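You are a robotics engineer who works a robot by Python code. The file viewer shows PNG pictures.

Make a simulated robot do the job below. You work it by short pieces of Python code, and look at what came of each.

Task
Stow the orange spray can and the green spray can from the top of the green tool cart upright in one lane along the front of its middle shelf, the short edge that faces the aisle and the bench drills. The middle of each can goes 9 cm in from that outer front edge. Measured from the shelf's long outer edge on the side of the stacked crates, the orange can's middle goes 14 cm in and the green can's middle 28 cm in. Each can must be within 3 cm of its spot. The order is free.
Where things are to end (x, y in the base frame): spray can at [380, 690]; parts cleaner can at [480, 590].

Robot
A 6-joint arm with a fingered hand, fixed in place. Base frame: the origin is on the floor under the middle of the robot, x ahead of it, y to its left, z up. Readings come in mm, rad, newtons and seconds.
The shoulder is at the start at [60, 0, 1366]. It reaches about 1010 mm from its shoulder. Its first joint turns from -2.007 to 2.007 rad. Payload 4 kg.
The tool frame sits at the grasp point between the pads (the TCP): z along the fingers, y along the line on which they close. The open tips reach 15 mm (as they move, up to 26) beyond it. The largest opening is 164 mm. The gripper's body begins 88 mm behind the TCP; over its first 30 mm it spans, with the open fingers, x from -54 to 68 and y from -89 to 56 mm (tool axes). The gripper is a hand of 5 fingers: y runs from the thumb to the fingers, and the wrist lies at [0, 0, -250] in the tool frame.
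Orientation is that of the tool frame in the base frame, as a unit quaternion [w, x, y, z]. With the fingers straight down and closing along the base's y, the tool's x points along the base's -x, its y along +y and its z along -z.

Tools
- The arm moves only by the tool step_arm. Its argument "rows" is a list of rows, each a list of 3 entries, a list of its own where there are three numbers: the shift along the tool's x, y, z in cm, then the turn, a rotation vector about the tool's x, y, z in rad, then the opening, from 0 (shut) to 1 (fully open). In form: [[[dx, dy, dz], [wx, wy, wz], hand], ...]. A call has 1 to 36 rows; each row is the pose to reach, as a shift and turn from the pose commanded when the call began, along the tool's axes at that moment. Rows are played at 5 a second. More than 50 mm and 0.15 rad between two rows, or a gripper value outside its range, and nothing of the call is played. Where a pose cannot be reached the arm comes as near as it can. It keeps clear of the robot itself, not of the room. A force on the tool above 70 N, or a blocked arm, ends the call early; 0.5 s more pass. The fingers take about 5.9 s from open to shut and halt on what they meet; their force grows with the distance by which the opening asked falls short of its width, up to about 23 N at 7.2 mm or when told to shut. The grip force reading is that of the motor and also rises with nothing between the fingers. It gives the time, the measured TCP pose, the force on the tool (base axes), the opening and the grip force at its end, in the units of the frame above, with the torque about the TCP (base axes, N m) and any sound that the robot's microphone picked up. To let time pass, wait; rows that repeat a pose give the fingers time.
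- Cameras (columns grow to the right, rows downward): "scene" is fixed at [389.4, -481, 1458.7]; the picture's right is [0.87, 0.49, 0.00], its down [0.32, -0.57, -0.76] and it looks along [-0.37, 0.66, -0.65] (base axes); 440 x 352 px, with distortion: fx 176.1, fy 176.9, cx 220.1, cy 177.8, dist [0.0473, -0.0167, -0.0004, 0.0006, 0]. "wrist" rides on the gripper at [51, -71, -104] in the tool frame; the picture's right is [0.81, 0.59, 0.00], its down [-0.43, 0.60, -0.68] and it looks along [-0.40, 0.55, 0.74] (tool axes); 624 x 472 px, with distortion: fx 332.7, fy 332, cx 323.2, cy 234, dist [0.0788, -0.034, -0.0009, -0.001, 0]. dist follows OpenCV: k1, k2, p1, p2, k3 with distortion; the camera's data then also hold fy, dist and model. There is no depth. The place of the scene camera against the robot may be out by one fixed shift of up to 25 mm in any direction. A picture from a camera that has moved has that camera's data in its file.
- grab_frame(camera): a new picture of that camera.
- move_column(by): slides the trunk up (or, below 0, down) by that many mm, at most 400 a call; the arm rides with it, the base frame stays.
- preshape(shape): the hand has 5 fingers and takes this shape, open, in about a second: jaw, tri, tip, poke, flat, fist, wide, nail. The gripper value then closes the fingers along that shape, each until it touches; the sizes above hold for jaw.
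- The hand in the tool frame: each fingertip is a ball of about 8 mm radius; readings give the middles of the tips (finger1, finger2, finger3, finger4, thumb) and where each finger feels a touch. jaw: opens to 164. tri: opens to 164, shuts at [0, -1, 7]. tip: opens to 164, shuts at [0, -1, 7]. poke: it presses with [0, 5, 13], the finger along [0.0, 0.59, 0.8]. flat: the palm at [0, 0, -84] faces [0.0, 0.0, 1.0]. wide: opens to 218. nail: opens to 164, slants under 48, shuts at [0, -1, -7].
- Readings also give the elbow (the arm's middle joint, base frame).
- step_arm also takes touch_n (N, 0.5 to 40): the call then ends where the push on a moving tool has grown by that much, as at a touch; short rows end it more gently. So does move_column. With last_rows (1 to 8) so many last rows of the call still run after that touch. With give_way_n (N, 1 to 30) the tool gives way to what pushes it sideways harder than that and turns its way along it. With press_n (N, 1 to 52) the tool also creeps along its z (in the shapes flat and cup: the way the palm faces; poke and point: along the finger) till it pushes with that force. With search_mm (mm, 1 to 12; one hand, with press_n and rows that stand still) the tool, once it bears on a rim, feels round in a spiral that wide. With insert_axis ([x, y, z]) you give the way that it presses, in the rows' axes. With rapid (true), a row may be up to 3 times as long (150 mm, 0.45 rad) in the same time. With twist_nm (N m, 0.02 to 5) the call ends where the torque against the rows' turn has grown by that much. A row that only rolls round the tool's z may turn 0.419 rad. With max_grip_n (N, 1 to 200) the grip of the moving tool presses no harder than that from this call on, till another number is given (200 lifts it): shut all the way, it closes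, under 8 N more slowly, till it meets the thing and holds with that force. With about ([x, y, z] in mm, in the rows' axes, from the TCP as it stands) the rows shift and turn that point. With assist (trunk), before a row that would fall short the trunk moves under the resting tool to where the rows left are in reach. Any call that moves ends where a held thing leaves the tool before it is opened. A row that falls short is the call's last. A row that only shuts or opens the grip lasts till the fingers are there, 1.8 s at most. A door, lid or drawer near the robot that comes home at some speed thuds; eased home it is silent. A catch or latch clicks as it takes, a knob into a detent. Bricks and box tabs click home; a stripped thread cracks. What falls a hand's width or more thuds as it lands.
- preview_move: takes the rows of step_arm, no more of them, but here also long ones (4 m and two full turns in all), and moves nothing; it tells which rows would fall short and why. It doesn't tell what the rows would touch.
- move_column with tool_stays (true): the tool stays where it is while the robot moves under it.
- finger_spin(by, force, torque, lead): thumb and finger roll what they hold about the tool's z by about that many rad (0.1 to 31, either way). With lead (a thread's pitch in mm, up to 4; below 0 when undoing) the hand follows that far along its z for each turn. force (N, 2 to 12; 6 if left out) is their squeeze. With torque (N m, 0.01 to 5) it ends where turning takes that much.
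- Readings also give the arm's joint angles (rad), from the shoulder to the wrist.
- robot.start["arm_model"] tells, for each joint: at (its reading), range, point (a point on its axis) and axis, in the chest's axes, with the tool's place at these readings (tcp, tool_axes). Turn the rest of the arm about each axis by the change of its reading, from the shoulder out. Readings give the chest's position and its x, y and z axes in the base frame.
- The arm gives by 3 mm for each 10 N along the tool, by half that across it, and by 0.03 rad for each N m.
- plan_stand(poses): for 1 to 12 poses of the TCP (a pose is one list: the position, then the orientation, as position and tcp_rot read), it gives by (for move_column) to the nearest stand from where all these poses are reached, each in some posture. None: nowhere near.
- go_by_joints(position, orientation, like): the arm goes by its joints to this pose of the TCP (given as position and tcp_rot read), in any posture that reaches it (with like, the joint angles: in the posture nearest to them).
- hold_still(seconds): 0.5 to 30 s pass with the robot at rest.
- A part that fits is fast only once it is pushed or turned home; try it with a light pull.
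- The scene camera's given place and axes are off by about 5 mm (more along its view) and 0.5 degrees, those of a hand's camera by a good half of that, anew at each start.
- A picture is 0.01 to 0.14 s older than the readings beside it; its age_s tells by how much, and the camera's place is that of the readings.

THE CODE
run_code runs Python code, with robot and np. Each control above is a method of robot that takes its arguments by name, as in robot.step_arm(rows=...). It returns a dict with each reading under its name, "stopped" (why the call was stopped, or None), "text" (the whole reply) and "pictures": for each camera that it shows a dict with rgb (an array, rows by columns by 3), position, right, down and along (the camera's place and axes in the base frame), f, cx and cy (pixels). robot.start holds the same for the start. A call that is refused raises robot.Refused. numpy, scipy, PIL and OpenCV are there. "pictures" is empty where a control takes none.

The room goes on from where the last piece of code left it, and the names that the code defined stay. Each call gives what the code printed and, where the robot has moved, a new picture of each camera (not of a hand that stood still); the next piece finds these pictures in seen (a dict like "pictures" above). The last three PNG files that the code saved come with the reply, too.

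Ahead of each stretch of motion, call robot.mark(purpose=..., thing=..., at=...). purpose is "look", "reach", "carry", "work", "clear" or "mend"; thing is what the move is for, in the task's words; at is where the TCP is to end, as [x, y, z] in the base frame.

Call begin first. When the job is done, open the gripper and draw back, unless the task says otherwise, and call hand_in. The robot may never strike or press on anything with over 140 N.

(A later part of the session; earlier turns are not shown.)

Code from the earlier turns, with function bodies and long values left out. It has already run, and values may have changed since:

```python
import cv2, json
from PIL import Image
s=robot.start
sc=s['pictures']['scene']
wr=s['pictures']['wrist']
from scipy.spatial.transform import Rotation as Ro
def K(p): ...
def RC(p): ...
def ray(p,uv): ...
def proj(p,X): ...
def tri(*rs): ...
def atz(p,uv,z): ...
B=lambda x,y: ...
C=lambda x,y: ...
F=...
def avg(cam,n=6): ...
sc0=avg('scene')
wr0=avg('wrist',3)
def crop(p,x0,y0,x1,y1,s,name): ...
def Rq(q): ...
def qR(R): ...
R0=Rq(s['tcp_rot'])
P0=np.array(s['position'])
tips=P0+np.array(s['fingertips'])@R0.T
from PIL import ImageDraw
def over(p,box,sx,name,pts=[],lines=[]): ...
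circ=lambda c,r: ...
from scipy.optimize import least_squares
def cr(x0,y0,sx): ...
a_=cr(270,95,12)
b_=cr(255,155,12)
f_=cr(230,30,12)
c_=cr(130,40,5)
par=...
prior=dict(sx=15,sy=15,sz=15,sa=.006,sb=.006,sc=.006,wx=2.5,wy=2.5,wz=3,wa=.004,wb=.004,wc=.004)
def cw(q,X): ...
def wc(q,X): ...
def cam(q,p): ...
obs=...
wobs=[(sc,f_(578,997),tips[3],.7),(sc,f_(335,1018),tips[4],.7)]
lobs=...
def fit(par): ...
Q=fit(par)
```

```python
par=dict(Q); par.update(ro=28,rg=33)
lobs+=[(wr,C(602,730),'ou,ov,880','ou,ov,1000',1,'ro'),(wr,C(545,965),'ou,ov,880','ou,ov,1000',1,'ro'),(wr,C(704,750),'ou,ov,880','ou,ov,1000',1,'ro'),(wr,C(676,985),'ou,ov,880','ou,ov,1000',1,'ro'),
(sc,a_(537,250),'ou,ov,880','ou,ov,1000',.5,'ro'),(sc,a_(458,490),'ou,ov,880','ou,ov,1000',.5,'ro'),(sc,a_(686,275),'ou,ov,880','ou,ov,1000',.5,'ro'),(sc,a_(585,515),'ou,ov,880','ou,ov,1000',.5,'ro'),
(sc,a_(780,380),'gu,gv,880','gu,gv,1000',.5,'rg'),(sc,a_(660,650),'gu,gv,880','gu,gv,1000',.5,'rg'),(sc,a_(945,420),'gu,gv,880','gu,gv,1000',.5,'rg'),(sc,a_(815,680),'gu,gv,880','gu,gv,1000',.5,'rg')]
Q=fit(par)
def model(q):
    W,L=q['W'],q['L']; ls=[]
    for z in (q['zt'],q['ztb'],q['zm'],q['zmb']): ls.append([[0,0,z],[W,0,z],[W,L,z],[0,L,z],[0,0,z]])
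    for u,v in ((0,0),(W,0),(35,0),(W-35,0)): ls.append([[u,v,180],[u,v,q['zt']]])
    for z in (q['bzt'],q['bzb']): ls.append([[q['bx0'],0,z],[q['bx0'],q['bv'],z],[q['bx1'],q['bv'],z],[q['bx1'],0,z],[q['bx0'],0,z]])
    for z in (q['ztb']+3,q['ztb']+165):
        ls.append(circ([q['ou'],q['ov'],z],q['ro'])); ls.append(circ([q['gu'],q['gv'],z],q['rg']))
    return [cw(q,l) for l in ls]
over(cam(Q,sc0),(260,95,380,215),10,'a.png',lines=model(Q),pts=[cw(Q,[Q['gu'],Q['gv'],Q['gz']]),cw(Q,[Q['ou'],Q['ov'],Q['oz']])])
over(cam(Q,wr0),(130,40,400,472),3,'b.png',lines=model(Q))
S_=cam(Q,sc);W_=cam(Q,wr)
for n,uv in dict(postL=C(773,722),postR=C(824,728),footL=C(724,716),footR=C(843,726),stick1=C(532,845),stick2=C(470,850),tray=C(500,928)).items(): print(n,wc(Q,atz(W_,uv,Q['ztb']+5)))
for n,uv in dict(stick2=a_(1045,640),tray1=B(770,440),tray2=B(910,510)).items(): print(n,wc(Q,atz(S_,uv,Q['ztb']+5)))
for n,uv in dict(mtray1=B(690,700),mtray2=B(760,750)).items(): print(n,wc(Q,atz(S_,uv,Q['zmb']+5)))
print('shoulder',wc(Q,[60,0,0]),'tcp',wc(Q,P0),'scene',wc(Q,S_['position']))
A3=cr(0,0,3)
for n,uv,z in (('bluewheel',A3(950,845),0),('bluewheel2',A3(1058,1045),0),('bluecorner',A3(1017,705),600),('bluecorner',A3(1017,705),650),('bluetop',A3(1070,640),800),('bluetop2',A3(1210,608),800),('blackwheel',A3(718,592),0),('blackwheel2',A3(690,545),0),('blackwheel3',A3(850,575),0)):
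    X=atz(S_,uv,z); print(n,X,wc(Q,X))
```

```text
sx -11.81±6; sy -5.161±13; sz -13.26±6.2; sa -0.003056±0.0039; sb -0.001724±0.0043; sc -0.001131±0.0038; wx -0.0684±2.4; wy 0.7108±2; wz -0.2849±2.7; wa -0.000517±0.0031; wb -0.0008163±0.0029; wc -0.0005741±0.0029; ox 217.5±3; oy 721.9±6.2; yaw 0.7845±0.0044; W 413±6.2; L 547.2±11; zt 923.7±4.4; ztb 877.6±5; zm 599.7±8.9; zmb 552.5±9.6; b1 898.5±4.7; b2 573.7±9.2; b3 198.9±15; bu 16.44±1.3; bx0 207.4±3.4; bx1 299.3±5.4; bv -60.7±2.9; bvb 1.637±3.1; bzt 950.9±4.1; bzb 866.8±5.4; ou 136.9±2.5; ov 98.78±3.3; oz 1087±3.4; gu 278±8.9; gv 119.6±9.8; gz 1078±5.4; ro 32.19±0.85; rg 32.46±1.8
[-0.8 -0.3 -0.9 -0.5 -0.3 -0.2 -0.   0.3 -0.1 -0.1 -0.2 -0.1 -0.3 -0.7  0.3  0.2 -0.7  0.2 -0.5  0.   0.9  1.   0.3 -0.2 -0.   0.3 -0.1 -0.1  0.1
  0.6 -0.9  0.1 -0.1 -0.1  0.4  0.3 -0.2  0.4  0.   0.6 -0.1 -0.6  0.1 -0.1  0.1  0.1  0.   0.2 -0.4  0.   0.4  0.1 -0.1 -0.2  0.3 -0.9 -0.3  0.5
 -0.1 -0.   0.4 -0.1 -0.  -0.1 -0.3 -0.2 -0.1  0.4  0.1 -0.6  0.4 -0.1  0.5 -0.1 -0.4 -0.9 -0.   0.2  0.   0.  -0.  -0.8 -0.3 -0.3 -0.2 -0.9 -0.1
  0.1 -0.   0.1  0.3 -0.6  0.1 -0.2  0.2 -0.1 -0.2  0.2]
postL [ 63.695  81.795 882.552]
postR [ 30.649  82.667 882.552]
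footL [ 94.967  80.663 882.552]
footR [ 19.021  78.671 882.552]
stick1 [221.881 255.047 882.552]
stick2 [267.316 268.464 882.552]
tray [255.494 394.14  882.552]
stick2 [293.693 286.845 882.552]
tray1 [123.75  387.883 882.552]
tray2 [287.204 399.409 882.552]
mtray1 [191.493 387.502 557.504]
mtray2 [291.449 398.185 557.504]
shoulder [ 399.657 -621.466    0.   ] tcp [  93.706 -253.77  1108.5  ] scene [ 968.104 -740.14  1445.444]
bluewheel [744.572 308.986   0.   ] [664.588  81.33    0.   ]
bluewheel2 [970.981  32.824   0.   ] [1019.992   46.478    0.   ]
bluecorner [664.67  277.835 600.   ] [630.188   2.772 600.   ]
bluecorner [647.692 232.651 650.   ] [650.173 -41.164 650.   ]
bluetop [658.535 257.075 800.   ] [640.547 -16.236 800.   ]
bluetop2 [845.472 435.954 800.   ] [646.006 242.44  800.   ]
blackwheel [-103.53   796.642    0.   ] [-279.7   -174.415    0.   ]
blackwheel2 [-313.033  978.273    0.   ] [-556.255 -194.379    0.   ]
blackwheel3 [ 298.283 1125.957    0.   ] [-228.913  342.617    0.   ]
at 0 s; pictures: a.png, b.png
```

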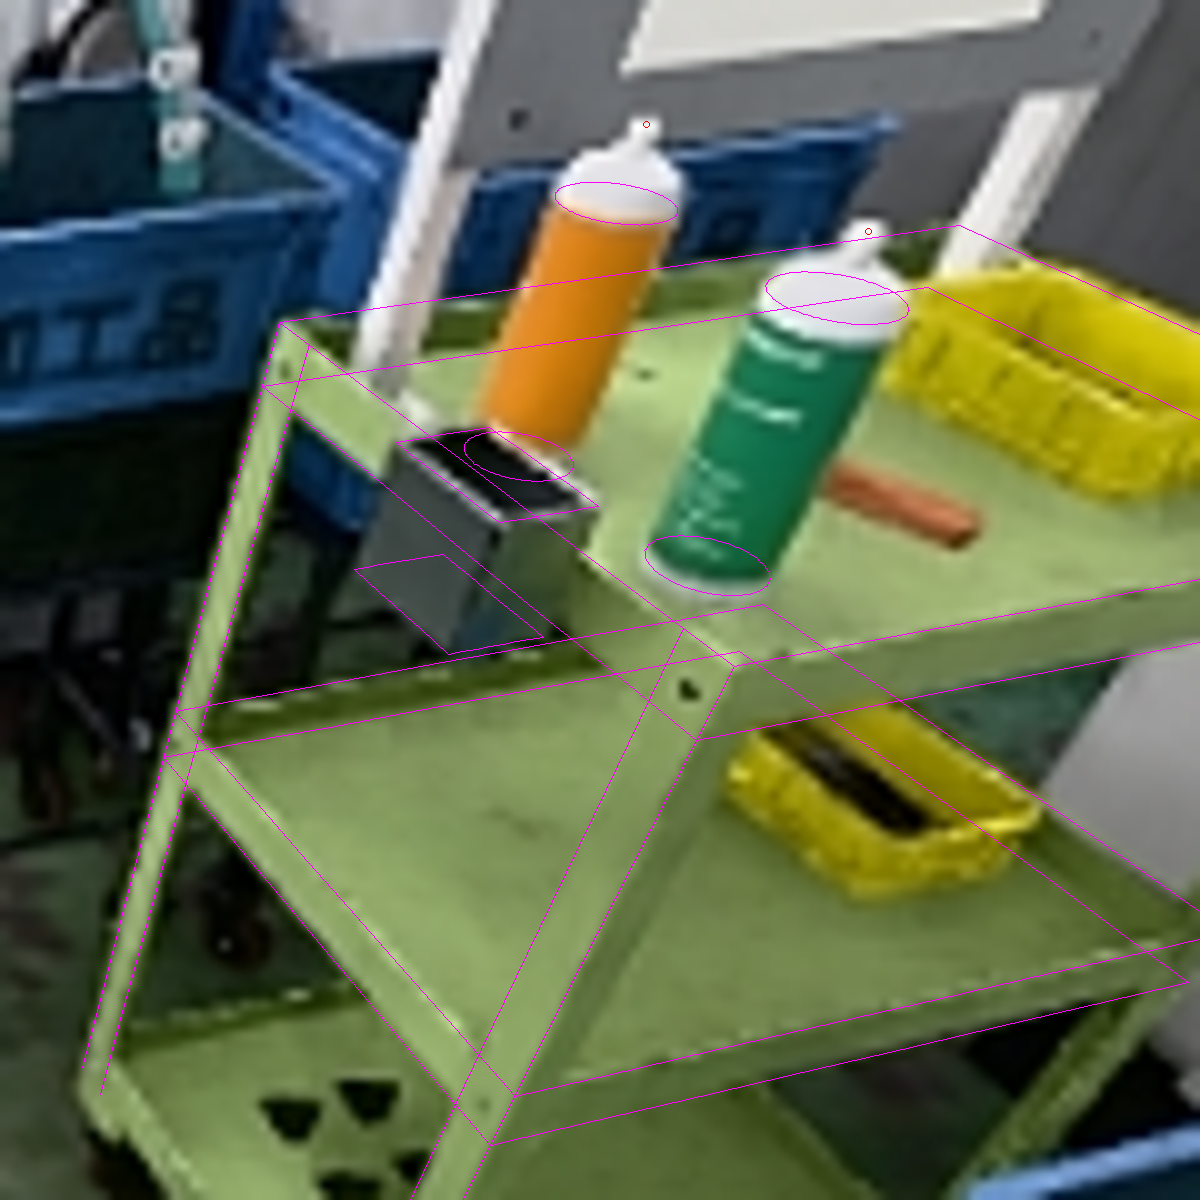

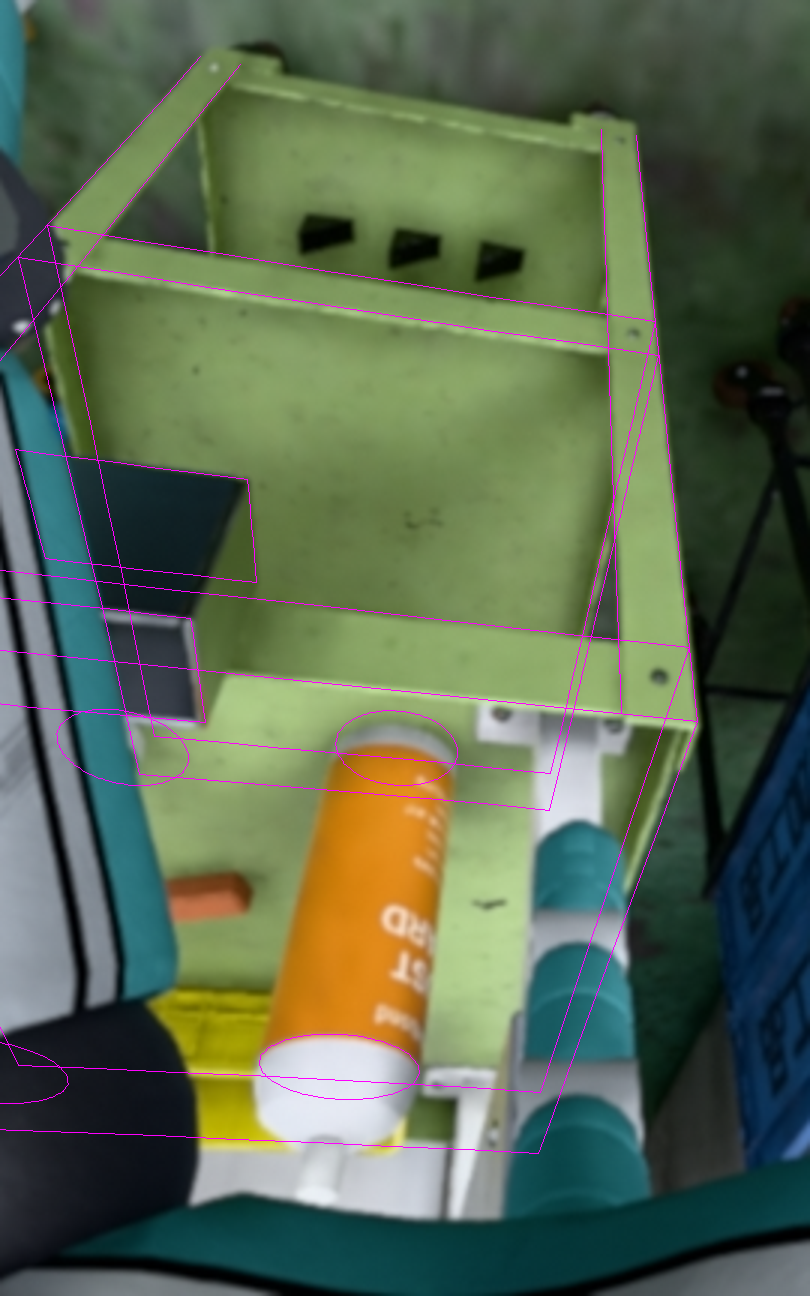

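```python
def hl(p,uv):
    o,d=ray(p,uv); o=wc(Q,o); d=wc(Q,p['position']+d)-o; return o,d
for n,uvs in dict(FL=[a_(303,440),a_(432,0)],FR=[a_(335,460),a_(470,0)],BR=[a_(365,465),a_(447,210)],boardBL=[a_(418,205)],boardBR=[B(915,260)],farpost=[B(805,370),B(850,360)]).items():
    for uv in uvs:
        o,d=hl(S_,uv); print(n,[(o+d*(u-o[0])/d[0]).round(0) for u in (38,66,72)])
for n,uv in dict(R=C(773,722),R2=C(770,790),L=C(824,728),L2=C(826,780),board=C(752,945),board2=C(724,1100)).items():
    o,d=hl(W_,uv); print(n,[(o+d*(v-o[1])/d[1]).round(0) for v in (20,35,50,65,450)])
# finger joints in tool frame
def tl(p,uv,R,P):
    o,d=ray(p,uv); return R.T@(o-P),R.T@d
for n,uv,ang in (('f1 mid',C(1366,254),-18),('f1 dist',C(1312,10),-18),('th mid',C(255,245),-90),('th dist',C(302,8),-90),('f1 base top',C(1330,960),-18)):
    o,d=tl(wr,uv,R0,P0); a=np.radians(ang); e=np.array([np.cos(a),np.sin(a),0]); nn=np.array([-np.sin(a),np.cos(a),0]); sg=np.sign(o@nn)
    for w in (10,12):
        X=o+d*(sg*w-o@nn)/(d@nn); print(n,w,round(X@e,1),round(X[2],1))
for n,uv in (('tip end',C(808,785)),('dist',C(806,875)),('mid',C(806,1002))):
    o,d=tl(wr,uv,R0,P0); e=np.array([-.588,.809,0]); print(n,[(r,round((o+d*(r-o@e)/(d@e))[2],1)) for r in (60,70,80,90)])
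crop(wr0,270,255,380,472,6,'a.png')
crop(sc0,280,0,440,150,8,'b.png')
```

```text
FL [array([ 38.,  36., 905.]), array([ 66.,  13., 921.]), array([ 72.,   8., 924.])]
FL [array([  38.,   33., 1131.]), array([  66.,   10., 1141.]), array([  72.,    5., 1143.])]
FR [array([ 38.,  61., 889.]), array([ 66.,  37., 906.]), array([ 72.,  32., 909.])]
FR [array([  38.,   55., 1129.]), array([  66.,   31., 1139.]), array([  72.,   26., 1141.])]
BR [array([ 38.,  83., 883.]), array([ 66.,  58., 900.]), array([ 72.,  52., 904.])]
BR [array([  38.,   81., 1026.]), array([  66.,   57., 1038.]), array([  72.,   51., 1041.])]
boardBL [array([  38.,   63., 1030.]), array([  66.,   38., 1043.]), array([  72.,   33., 1046.])]
boardBR [array([  38.,  577., 1031.]), array([  66.,  537., 1043.]), array([  72.,  529., 1046.])]
farpost [array([ 38., 500., 914.]), array([ 66., 463., 930.]), array([ 72., 455., 934.])]
farpost [array([ 38., 561., 919.]), array([ 66., 522., 935.]), array([ 72., 514., 938.])]
R [array([ 70.,  20., 931.]), array([ 69.,  35., 919.]), array([ 67.,  50., 907.]), array([ 65.,  65., 896.]), array([ 26., 450., 594.])]
R2 [array([ 70.,  20., 974.]), array([ 68.,  35., 964.]), array([ 67.,  50., 954.]), array([ 65.,  65., 944.]), array([ 26., 450., 688.])]
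L [array([ 42.,  20., 932.]), array([ 39.,  35., 920.]), array([ 37.,  50., 908.]), array([ 34.,  65., 896.]), array([-36., 450., 595.])]
L2 [array([ 41.,  20., 965.]), array([ 39.,  35., 954.]), array([ 36.,  50., 944.]), array([ 33.,  65., 934.]), array([-37., 450., 668.])]
board [array([  75.,   20., 1051.]), array([  73.,   35., 1045.]), array([  72.,   50., 1038.]), array([  71.,   65., 1031.]), array([ 36., 450., 858.])]
board2 [array([  82.,   20., 1109.]), array([  81.,   35., 1105.]), array([  80.,   50., 1101.]), array([  79.,   65., 1096.]), array([ 52., 450., 986.])]
f1 mid 10 74.4 -49.2
f1 mid 12 74.2 -51.8
f1 dist 10 84.3 -19.4
f1 dist 12 83.7 -23.5
th mid 10 74.2 -47.7
th mid 12 74.0 -50.4
th dist 10 84.2 -18.9
th dist 12 83.6 -22.9
f1 base top 10 53.8 -86.9
f1 base top 12 54.6 -87.7
tip end [(60, np.float64(-4.9)), (70, np.float64(1.8)), (80, np.float64(8.5)), (90, np.float64(15.2))]
dist [(60, np.float64(-24.6)), (70, np.float64(-19.2)), (80, np.float64(-13.9)), (90, np.float64(-8.5))]
mid [(60, np.float64(-47.1)), (70, np.float64(-43.2)), (80, np.float64(-39.4)), (90, np.float64(-35.6))]
at 0 s; pictures: a.png, b.png
```

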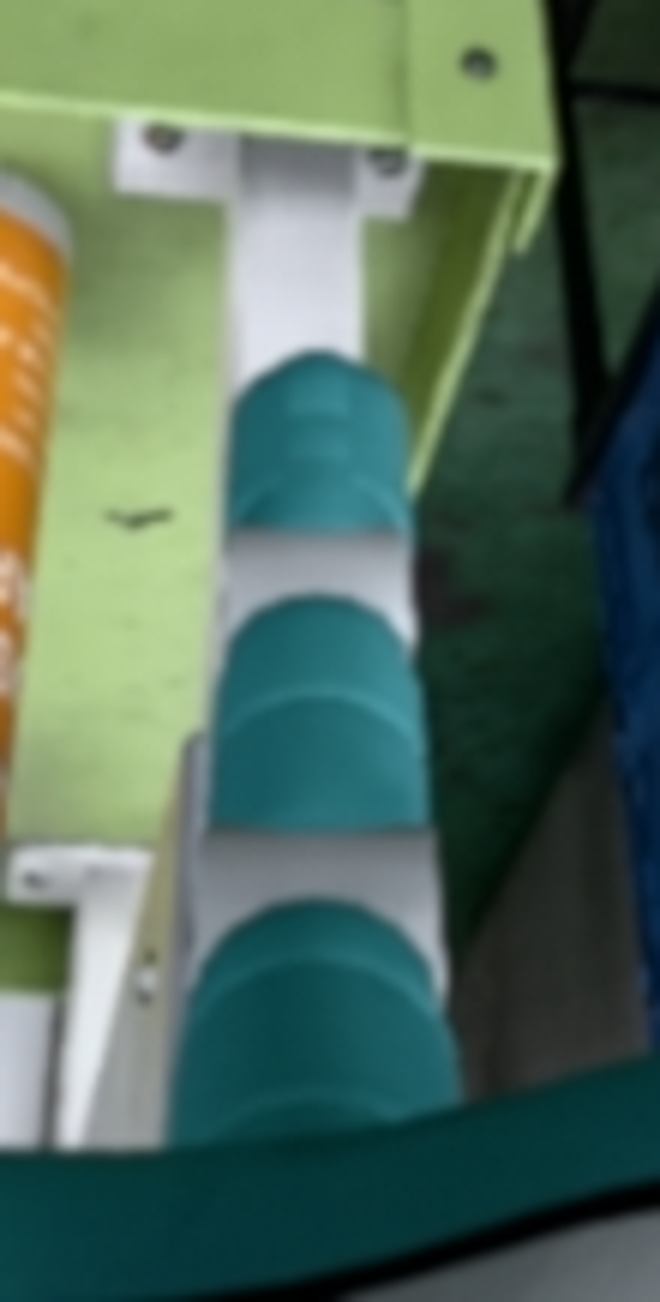

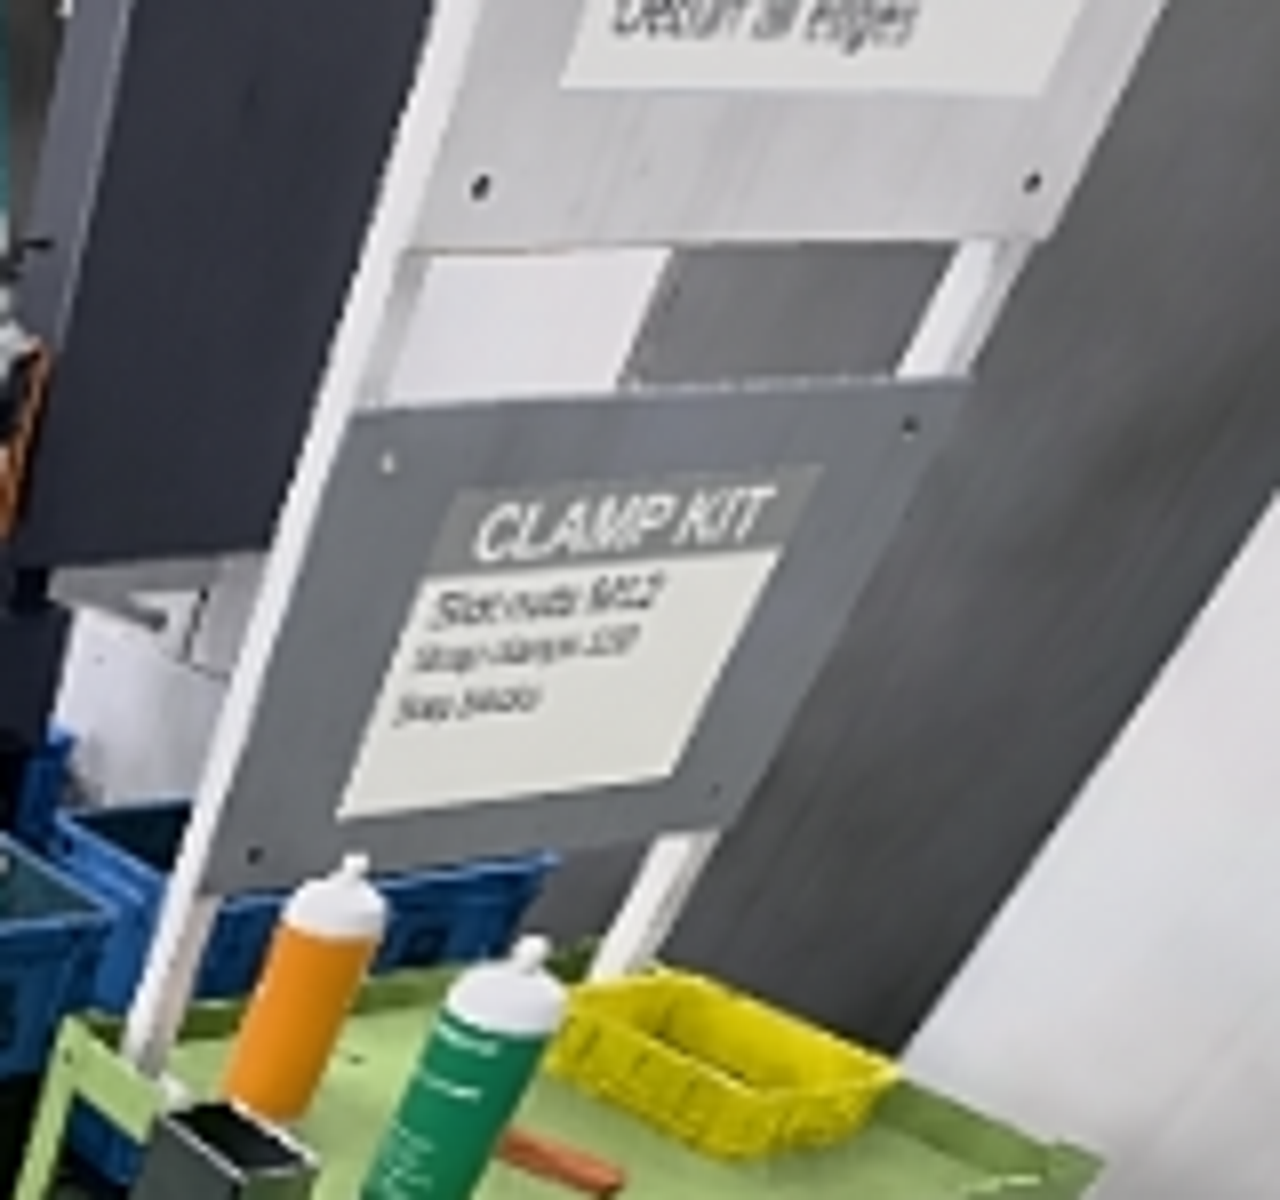

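```python
am=s['arm_model']; AT=np.array(am['at']); AX=np.array(am['axis']); PT=np.array(am['point']); RG=np.array(am['range'])
CH0=np.array(s['chest position']); CA=np.array(s['chest axes']).T
def fk(q,dz=0):
    R=np.eye(3); t=np.zeros(3); pts=[]
    for i in range(7):
        pts.append(R@PT[i]+t)
        if i==2: continue
        Ri=Ro.from_rotvec(AX[i]/np.linalg.norm(AX[i])*(q[i]-AT[i])).as_matrix()
        t=t+R@(PT[i]-Ri@PT[i]); R=R@Ri
    c=CH0+[0,0,dz]
    return c+CA@(R@am['tcp']+t),CA@R@np.array(am['tool_axes']).T,c+np.array(pts)@CA.T
IX=[0,1,3,4,5,6]
def ik(P,R,q0,dz=0):
    def f(x):
        q=np.zeros(7); q[IX]=x; p,r,_=fk(q,dz); return np.r_[(p-P)/200,Ro.from_matrix(r@R.T).as_rotvec()]
    S=least_squares(f,np.array(q0)[IX],method='lm'); q=np.zeros(7); q[IX]=S.x
    return q,np.linalg.norm(S.fun),min(np.min((q-RG[:,0])[IX]),np.min((RG[:,1]-q)[IX]))
def Rt(psi,th):
    a=Q['yaw']+np.radians(psi); t=np.radians(th)
    z=np.array([np.cos(a)*np.cos(t),np.sin(a)*np.cos(t),-np.sin(t)]); y=np.array([np.sin(a),-np.cos(a),0]); return np.array([np.cross(y,z),y,z]).T
GP=np.array([0,20.,-3])   # point of the can's axis in the tool frame
def pose(u,v,z,psi,th=11):
    R=Rt(psi,th); return cw(Q,[u,v,z])-R@GP,R
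def finger(r):
    rs=[22,72,90]; I=lambda a:np.interp(r,rs,a)
    return np.array([[48,-90],[I([52,68,74.3]),I([-41,-45,-49])],[I([40,73,84.3]),I([-12,-14,-19])],[r,I([10,13,7])]])
def hand(r=90,rt=None):
    S=[];N=[]
    for n,ang in (('f1',-18),('f2',54),('f3',126),('f4',198),('th',270)):
        J=finger(rt if (n=='th' and rt) else r); a=np.radians(ang)
        for k,rad in enumerate((11.5,10.5,9)):
            for p in np.linspace(J[k],J[k+1],7): S.append([p[0]*np.cos(a),p[0]*np.sin(a),p[1],rad]); N.append(n)
    for z in (-88,-100,-112,-124,-135):
        for a in np.linspace(0,2*np.pi,32,endpoint=False): S.append([55*np.cos(a),55*np.sin(a),z,2]); N.append('palm')
    for z in range(-150,-230,-15): S.append([0,0,z,42]); N.append('wrist')
    S.append([0,0,-250,70]); N.append('wristj'); S.append([51,-71,-106,22]); N.append('cam'); S.append([57,-79,-118,20]); N.append('cam')
    return np.array(S),N
ZT,ZM=884,558
def boxes():
    q=Q;W=q['W'];L=q['L']
    b=dict(top=[0,0,q['ztb'],W,L,ZT],toplip=[0,0,q['ztb'],W,5,q['zt']],toplipR=[W-5,0,q['ztb'],W,L,q['zt']],toplipL=[0,0,q['ztb'],5,L,q['zt']],mid=[0,0,q['zmb'],W,L,ZM],midlip=[0,0,q['zmb'],W,5,q['zm']],midlipL=[0,0,q['zmb'],5,L,q['zm']],midlipR=[W-5,0,q['zmb'],W,L,q['zm']],
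     legL=[0,0,150,35,4,q['zt']],legL2=[0,0,150,4,35,q['zt']],legR=[W-35,0,150,W,35,q['zt']],box=[q['bx0'],q['bv'],q['bzb'],q['bx1'],2,q['bzt']],post=[38,33,880,68,63,1800],board=[66,33,1043,72,535,1800],blue=[620,-60,0,1100,400,850],crates=[-700,-250,0,-200,800,1050])
    return {k:np.array(v,float) for k,v in b.items()}
def clear(P,R,r=90,rt=None,cans={},held=None,top=4):
    S,N=hand(r,rt); X=wc(Q,P+S[:,:3]@R.T); rad=S[:,3]
    if held:
        c=wc(Q,P+R@GP); h,H=held
        E=[[c[0]+rr*np.cos(a),c[1]+rr*np.sin(a),c[2]-h+z] for z,rr in [(z,33) for z in np.linspace(0,H-25,14)]+[(H,8)] for a in np.linspace(0,2*np.pi,16,endpoint=False)]
        X=np.r_[X,E]; rad=np.r_[rad,np.zeros(len(E))]; N=N+['can']*len(E)
    out=[]
    for k,b in boxes().items():
        d=np.linalg.norm(np.maximum(np.maximum(b[:3]-X,X-b[3:]),0),axis=1)-rad; i=d.argmin(); out.append((round(d[i]),k,N[i]))
    for k,(u,v,z0,z1) in cans.items():
        dr=np.hypot(X[:,0]-u,X[:,1]-v)-32.5; dz=np.maximum(z0-X[:,2],X[:,2]-z1)
        d=np.hypot(np.maximum(dr,0),np.maximum(dz,0))-rad; i=d.argmin(); out.append((round(d[i]),k,N[i]))
    return sorted(out)[:top]
print(fk(s['joint angles'])[0])
OC=(137,99,ZT,1070); GC=(280,118,ZT,1060); h=108
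qs=np.array([-0.8,0.8,0,1.9,0,-1,1.57])
for n,a,dz,cn in (('pre',(360,22,1065,40),0,dict(o=OC,g=GC)),('pre30',(345,5,1065,30),0,dict(o=OC,g=GC)),('g40',(280,118,ZT+h,40),0,dict(o=OC,g=GC)),('g30',(280,118,ZT+h,30),0,dict(o=OC,g=GC)),
  ('out',(280,-115,1085,5),0,{}),('out2',(355,-60,1060,10),0,{}),('pl',(280,92,ZM+h,5),-330,{}),('o65',(137,99,ZT+h,65),0,dict(o=OC)),('o75',(137,99,ZT+h,75),0,dict(o=OC)),('o75',(137,99,ZT+h,75),-330,dict(o=OC)),('o85',(137,99,ZT+h,85),-330,dict(o=OC)),('opre',(257,60,ZT+h+50,72),-330,dict(o=OC)),('oout',(150,-60,1060,20),-330,{}),('oout',(150,-60,740,20),-330,{}),('opl',(141,93,ZM+h,12),-330,{}),('opl',(141,93,ZM+h,20),-330,{})):
    P,R=pose(*a); q,e,m=ik(P,R,qs,dz); print(n,q.round(2),round(e,4),round(m,2),clear(P,R,cans=cn))
```

```text
[ 103.986  472.435 1109.254]
pre [-0.56  1.08  0.    1.84 -0.97 -1.25  1.76] 0.0 0.17 [(31, 'box', 'f4'), (48, 'toplip', 'f4'), (67, 'legR', 'f4'), (79, 'toplipR', 'f3')]
pre30 [-0.67  1.04  0.    1.98 -0.66 -1.29  1.64] 0.0 0.13 [(20, 'box', 'f4'), (52, 'toplip', 'f4'), (78, 'legR', 'f3'), (80, 'toplipR', 'f3')]
g40 [-0.75  1.37  0.    1.39 -0.83 -1.1   1.86] 0.0 0.31 [(5, 'g', 'f2'), (13, 'top', 'f4'), (16, 'box', 'palm'), (26, 'toplip', 'f4')]
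g30 [-0.82  1.34  0.    1.47 -0.55 -1.09  1.74] 0.0 0.32 [(5, 'g', 'f2'), (9, 'box', 'palm'), (9, 'o', 'th'), (13, 'top', 'f4')]
out [-1.21  0.95  0.    2.34  0.33 -1.52  1.62] 0.0 -0.1 [(72, 'box', 'f4'), (138, 'toplip', 'f4'), (152, 'legR', 'f3'), (161, 'top', 'f4')]
out2 [-0.86  1.03  0.    2.21 -0.1  -1.48  1.56] 0.0 -0.07 [(20, 'box', 'f4'), (81, 'toplip', 'f4'), (88, 'legR', 'f3'), (88, 'toplipR', 'f3')]
pl [-1.03  1.29  0.    1.61  0.17 -1.14  1.53] 0.0 0.28 [(10, 'midlip', 'f4'), (13, 'mid', 'f4'), (42, 'legR', 'f3'), (67, 'midlipR', 'f3')]
o65 [-0.87  1.47  0.    1.11 -1.22 -1.13  2.1 ] 0.0 0.28 [(3, 'o', 'f1'), (12, 'board', 'f1'), (13, 'box', 'palm'), (13, 'top', 'f4')]
o75 [-0.84  1.57  0.    0.88 -1.45 -1.22  2.27] 0.0 0.19 [(3, 'o', 'f1'), (13, 'top', 'f4'), (18, 'board', 'f1'), (22, 'post', 'f1')]
o75 [-0.84  0.84  0.    1.35 -1.55 -1.2   2.55] 0.0 0.21 [(3, 'o', 'f1'), (13, 'top', 'f4'), (18, 'board', 'f1'), (22, 'post', 'f1')]
o85 [-0.82  0.96  0.    1.14 -1.68 -1.37  2.64] 0.0 0.04 [(3, 'o', 'f1'), (13, 'top', 'f4'), (26, 'board', 'f1'), (30, 'post', 'f1')]
opre [-0.65  0.64  0.    1.55 -1.63 -1.32  2.54] 0.0 0.1 [(3, 'box', 'f4'), (24, 'toplip', 'f4'), (63, 'top', 'f4'), (80, 'o', 'f2')]
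oout [-1.3   0.11  0.    2.3   0.27 -0.66  1.39] 0.0 0.27 [(47, 'box', 'f3'), (79, 'board', 'f1'), (80, 'post', 'f1'), (84, 'toplip', 'f3')]
oout [-1.3   1.01  0.    2.09  0.17 -1.33  1.56] 0.0 0.08 [(65, 'box', 'f2'), (67, 'top', 'f1'), (67, 'toplip', 'f1'), (71, 'legL', 'f1')]
opl [-1.23  1.33  0.    1.46  0.27 -1.04  1.48] 0.0 0.37 [(8, 'midlip', 'f4'), (13, 'mid', 'f4'), (17, 'legL', 'cam'), (33, 'legL2', 'th')]
opl [-1.17  1.32  0.    1.49  0.04 -1.05  1.56] 0.0 0.36 [(6, 'midlip', 'f4'), (13, 'mid', 'f4'), (24, 'legL', 'th'), (32, 'legL2', 'th')]
at 0 s; pictures: none, as the robot has not moved
```

```python
P1,R1=pose(372,18,1180,42)
q1,e,m=ik(P1,R1,qs,0); print(P1,q1,m)
q0=np.array(s['joint angles'])
for t in np.linspace(0,1,11):
    P,R,_=fk(q0+(q1-q0)*t); print(round(t,1),wc(Q,P).round(0),clear(P,R,cans=dict(o=(137,99,ZT,1090),g=(280,118,ZT,1082)),top=2))
for a in [(372,18,1060,42),(350,42,1050,42),(330,63,1025,42),(310,85,1002,42),(280,118,ZT+h,42)]:
    P,R=pose(*a); q,e,m=ik(P,R,q1,-120); print(a,q.round(2),round(m,2),clear(P,R,cans=dict(o=OC,g=GC)))
```

```text
[ 473.235  475.334 1179.428] [-0.524  0.781  0.     1.981 -1.092 -1.185  1.913] 0.22829712859336393
0.0 [  96. -257. 1109.] [(192, 'board', 'f3'), (192, 'post', 'f3')]
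0.1 [ 120. -190. 1100.] [(133, 'board', 'f3'), (135, 'post', 'f3')]
0.2 [ 146. -129. 1096.] [(107, 'o', 'f3'), (108, 'board', 'f2')]
0.3 [ 174.  -78. 1097.] [(58, 'board', 'f2'), (60, 'post', 'f2')]
0.4 [ 202.  -36. 1103.] [(62, 'g', 'f3'), (63, 'o', 'f2')]
0.5 [ 229.   -3. 1111.] [(47, 'g', 'f3'), (77, 'o', 'f2')]
0.6 [ 255.   19. 1122.] [(50, 'g', 'f3'), (77, 'o', 'f1')]
0.7 [ 281.   30. 1134.] [(61, 'g', 'f3'), (99, 'o', 'f1')]
0.8 [ 306.   32. 1148.] [(77, 'g', 'f4'), (109, 'box', 'f4')]
0.9 [ 330.   24. 1163.] [(88, 'g', 'f4'), (121, 'box', 'f4')]
1.0 [ 355.    7. 1179.] [(109, 'g', 'f4'), (140, 'box', 'f4')]
(372, 18, 1060, 42) [-0.52  0.78  0.    1.98 -1.09 -1.19  1.91] 0.23 [(39, 'box', 'f4'), (45, 'toplip', 'f4'), (56, 'legR', 'f4'), (73, 'toplipR', 'f3')]
(350, 42, 1050, 42) [-0.58  0.83  0.    1.91 -1.04 -1.16  1.92] 0.26 [(15, 'box', 'f4'), (31, 'toplip', 'f4'), (56, 'legR', 'f4'), (66, 'toplipR', 'f3')]
(330, 63, 1025, 42) [-0.63  0.92  0.    1.82 -0.99 -1.14  1.91] 0.27 [(8, 'box', 'f4'), (15, 'toplip', 'f4'), (37, 'g', 'f2'), (46, 'top', 'f4')]
(310, 85, 1002, 42) [-0.67  1.    0.    1.73 -0.95 -1.12  1.91] 0.3 [(8, 'toplip', 'f4'), (9, 'box', 'f4'), (17, 'g', 'f2'), (23, 'top', 'f4')]
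(280, 118, 992, 42) [-0.73  1.07  0.    1.6  -0.92 -1.06  1.95] 0.35 [(5, 'g', 'f2'), (13, 'top', 'f4'), (17, 'box', 'palm'), (27, 'toplip', 'f4')]
at 0 s; pictures: none, as the robot has not moved
```

```python
P1,R1=pose(387,28,1185,50)
q1,e,m=ik(P1,R1,qs,0); print(P1,q1,m)
cl=min(clear(*fk(q0+(q1-q0)*t)[:2],cans=dict(o=(137,99,ZT,1090),g=(280,118,ZT,1082)),top=1)[0] for t in np.linspace(0,1,21)); print(cl)
assert cl[0]>40 and m>0.12
def show(r): print(r['text']); print('cart',wc(Q,np.array(r['position'])+Rq(r['tcp_rot'])@GP))
robot.mark(purpose='reach',thing='green spray can',at=pose(280,118,ZT+h,50)[0].tolist())
r=robot.go_by_joints(position=P1.tolist(),orientation=qR(R1),like=q1.tolist()); show(r)
```

```text
[ 490.545  468.985 1184.428] [-0.463  0.829  0.     1.841 -1.319 -1.23   2.035] 0.18353881006956607
(42, 'board', 'f2')
t: 4.2
position: [491.4, 469.4, 1183.6]
tcp_rot: [-0.467, 0.523, 0.568, 0.43]
force: [0.6, -0.3, 0.5]
ft_torque: [0.01, -0.02, 0.0]
finger_gap: 163.9
gripper_force: 0.1
shape: jaw
fingertips: [[85.7, -28.0, 6.6], [52.4, 73.5, 7.2], [-53.6, 73.0, 6.6], [-86.2, -27.9, 7.4], [0.1, -89.9, 6.5]]
joint angles: [-0.459, 0.822, 0.0, 1.852, -1.321, -1.232, 2.032]
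elbow: [314.7, 126.1, 1574.2]
trunk travel left (down, up): [-894.0, 96.0]
chest position: [2.1, 2.7, 1365.2]
chest axes: [[1.0, 0.0, -0.0016], [0.0, 1.0, -0.002], [0.0016, 0.002, 1.0]]
cart [ 387.362   28.84  1184.18 ]
at 4 s; pictures: scene, wrist
```

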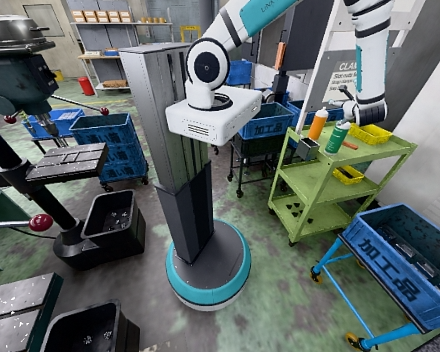

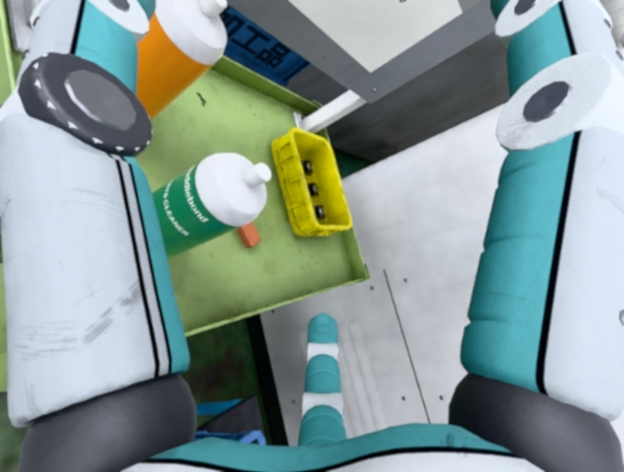

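```python
wr1=seen['wrist']; sc1=seen['scene']; r1=r
over(cam(Q,wr1),(120,0,400,350),4,'a.png',lines=model(Q),pts=[cw(Q,[Q['gu'],Q['gv'],Q['gz']]),cw(Q,[Q['ou'],Q['ov'],Q['oz']])])
cl=clear(P1-[0,0,125],R1,cans=dict(o=OC,g=GC)); print(cl)
r=robot.move_column(by=-125); show(r); r2=r
wr2=avg('wrist',3)
crop(wr2,130,0,490,300,4,'b.png')
```

```text
[(43, 'toplip', 'f4'), (46, 'legR', 'f4'), (57, 'box', 'f4'), (60, 'toplipR', 'f4')]
t: 6.3
position: [491.3, 469.4, 1060.0]
tcp_rot: [-0.467, 0.523, 0.568, 0.43]
force: [0.1, 0.3, 0.8]
ft_torque: [0.03, -0.01, 0.01]
finger_gap: 163.9
gripper_force: 0.1
shape: jaw
fingertips: [[85.7, -28.0, 6.6], [52.4, 73.5, 7.2], [-53.6, 73.0, 6.6], [-86.2, -27.9, 7.4], [0.1, -89.9, 6.5]]
joint angles: [-0.459, 0.82, 0.0, 1.852, -1.321, -1.23, 2.032]
elbow: [314.2, 124.1, 1452.1]
trunk travel left (down, up): [-769.0, 221.0]
chest position: [1.7, 2.3, 1241.0]
chest axes: [[1.0, 0.0, -0.0015], [0.0, 1.0, -0.0019], [0.0015, 0.0019, 1.0]]
cart [ 387.291   28.77  1060.58 ]
at 6 s; pictures: scene, wrist, a.png, b.png
```

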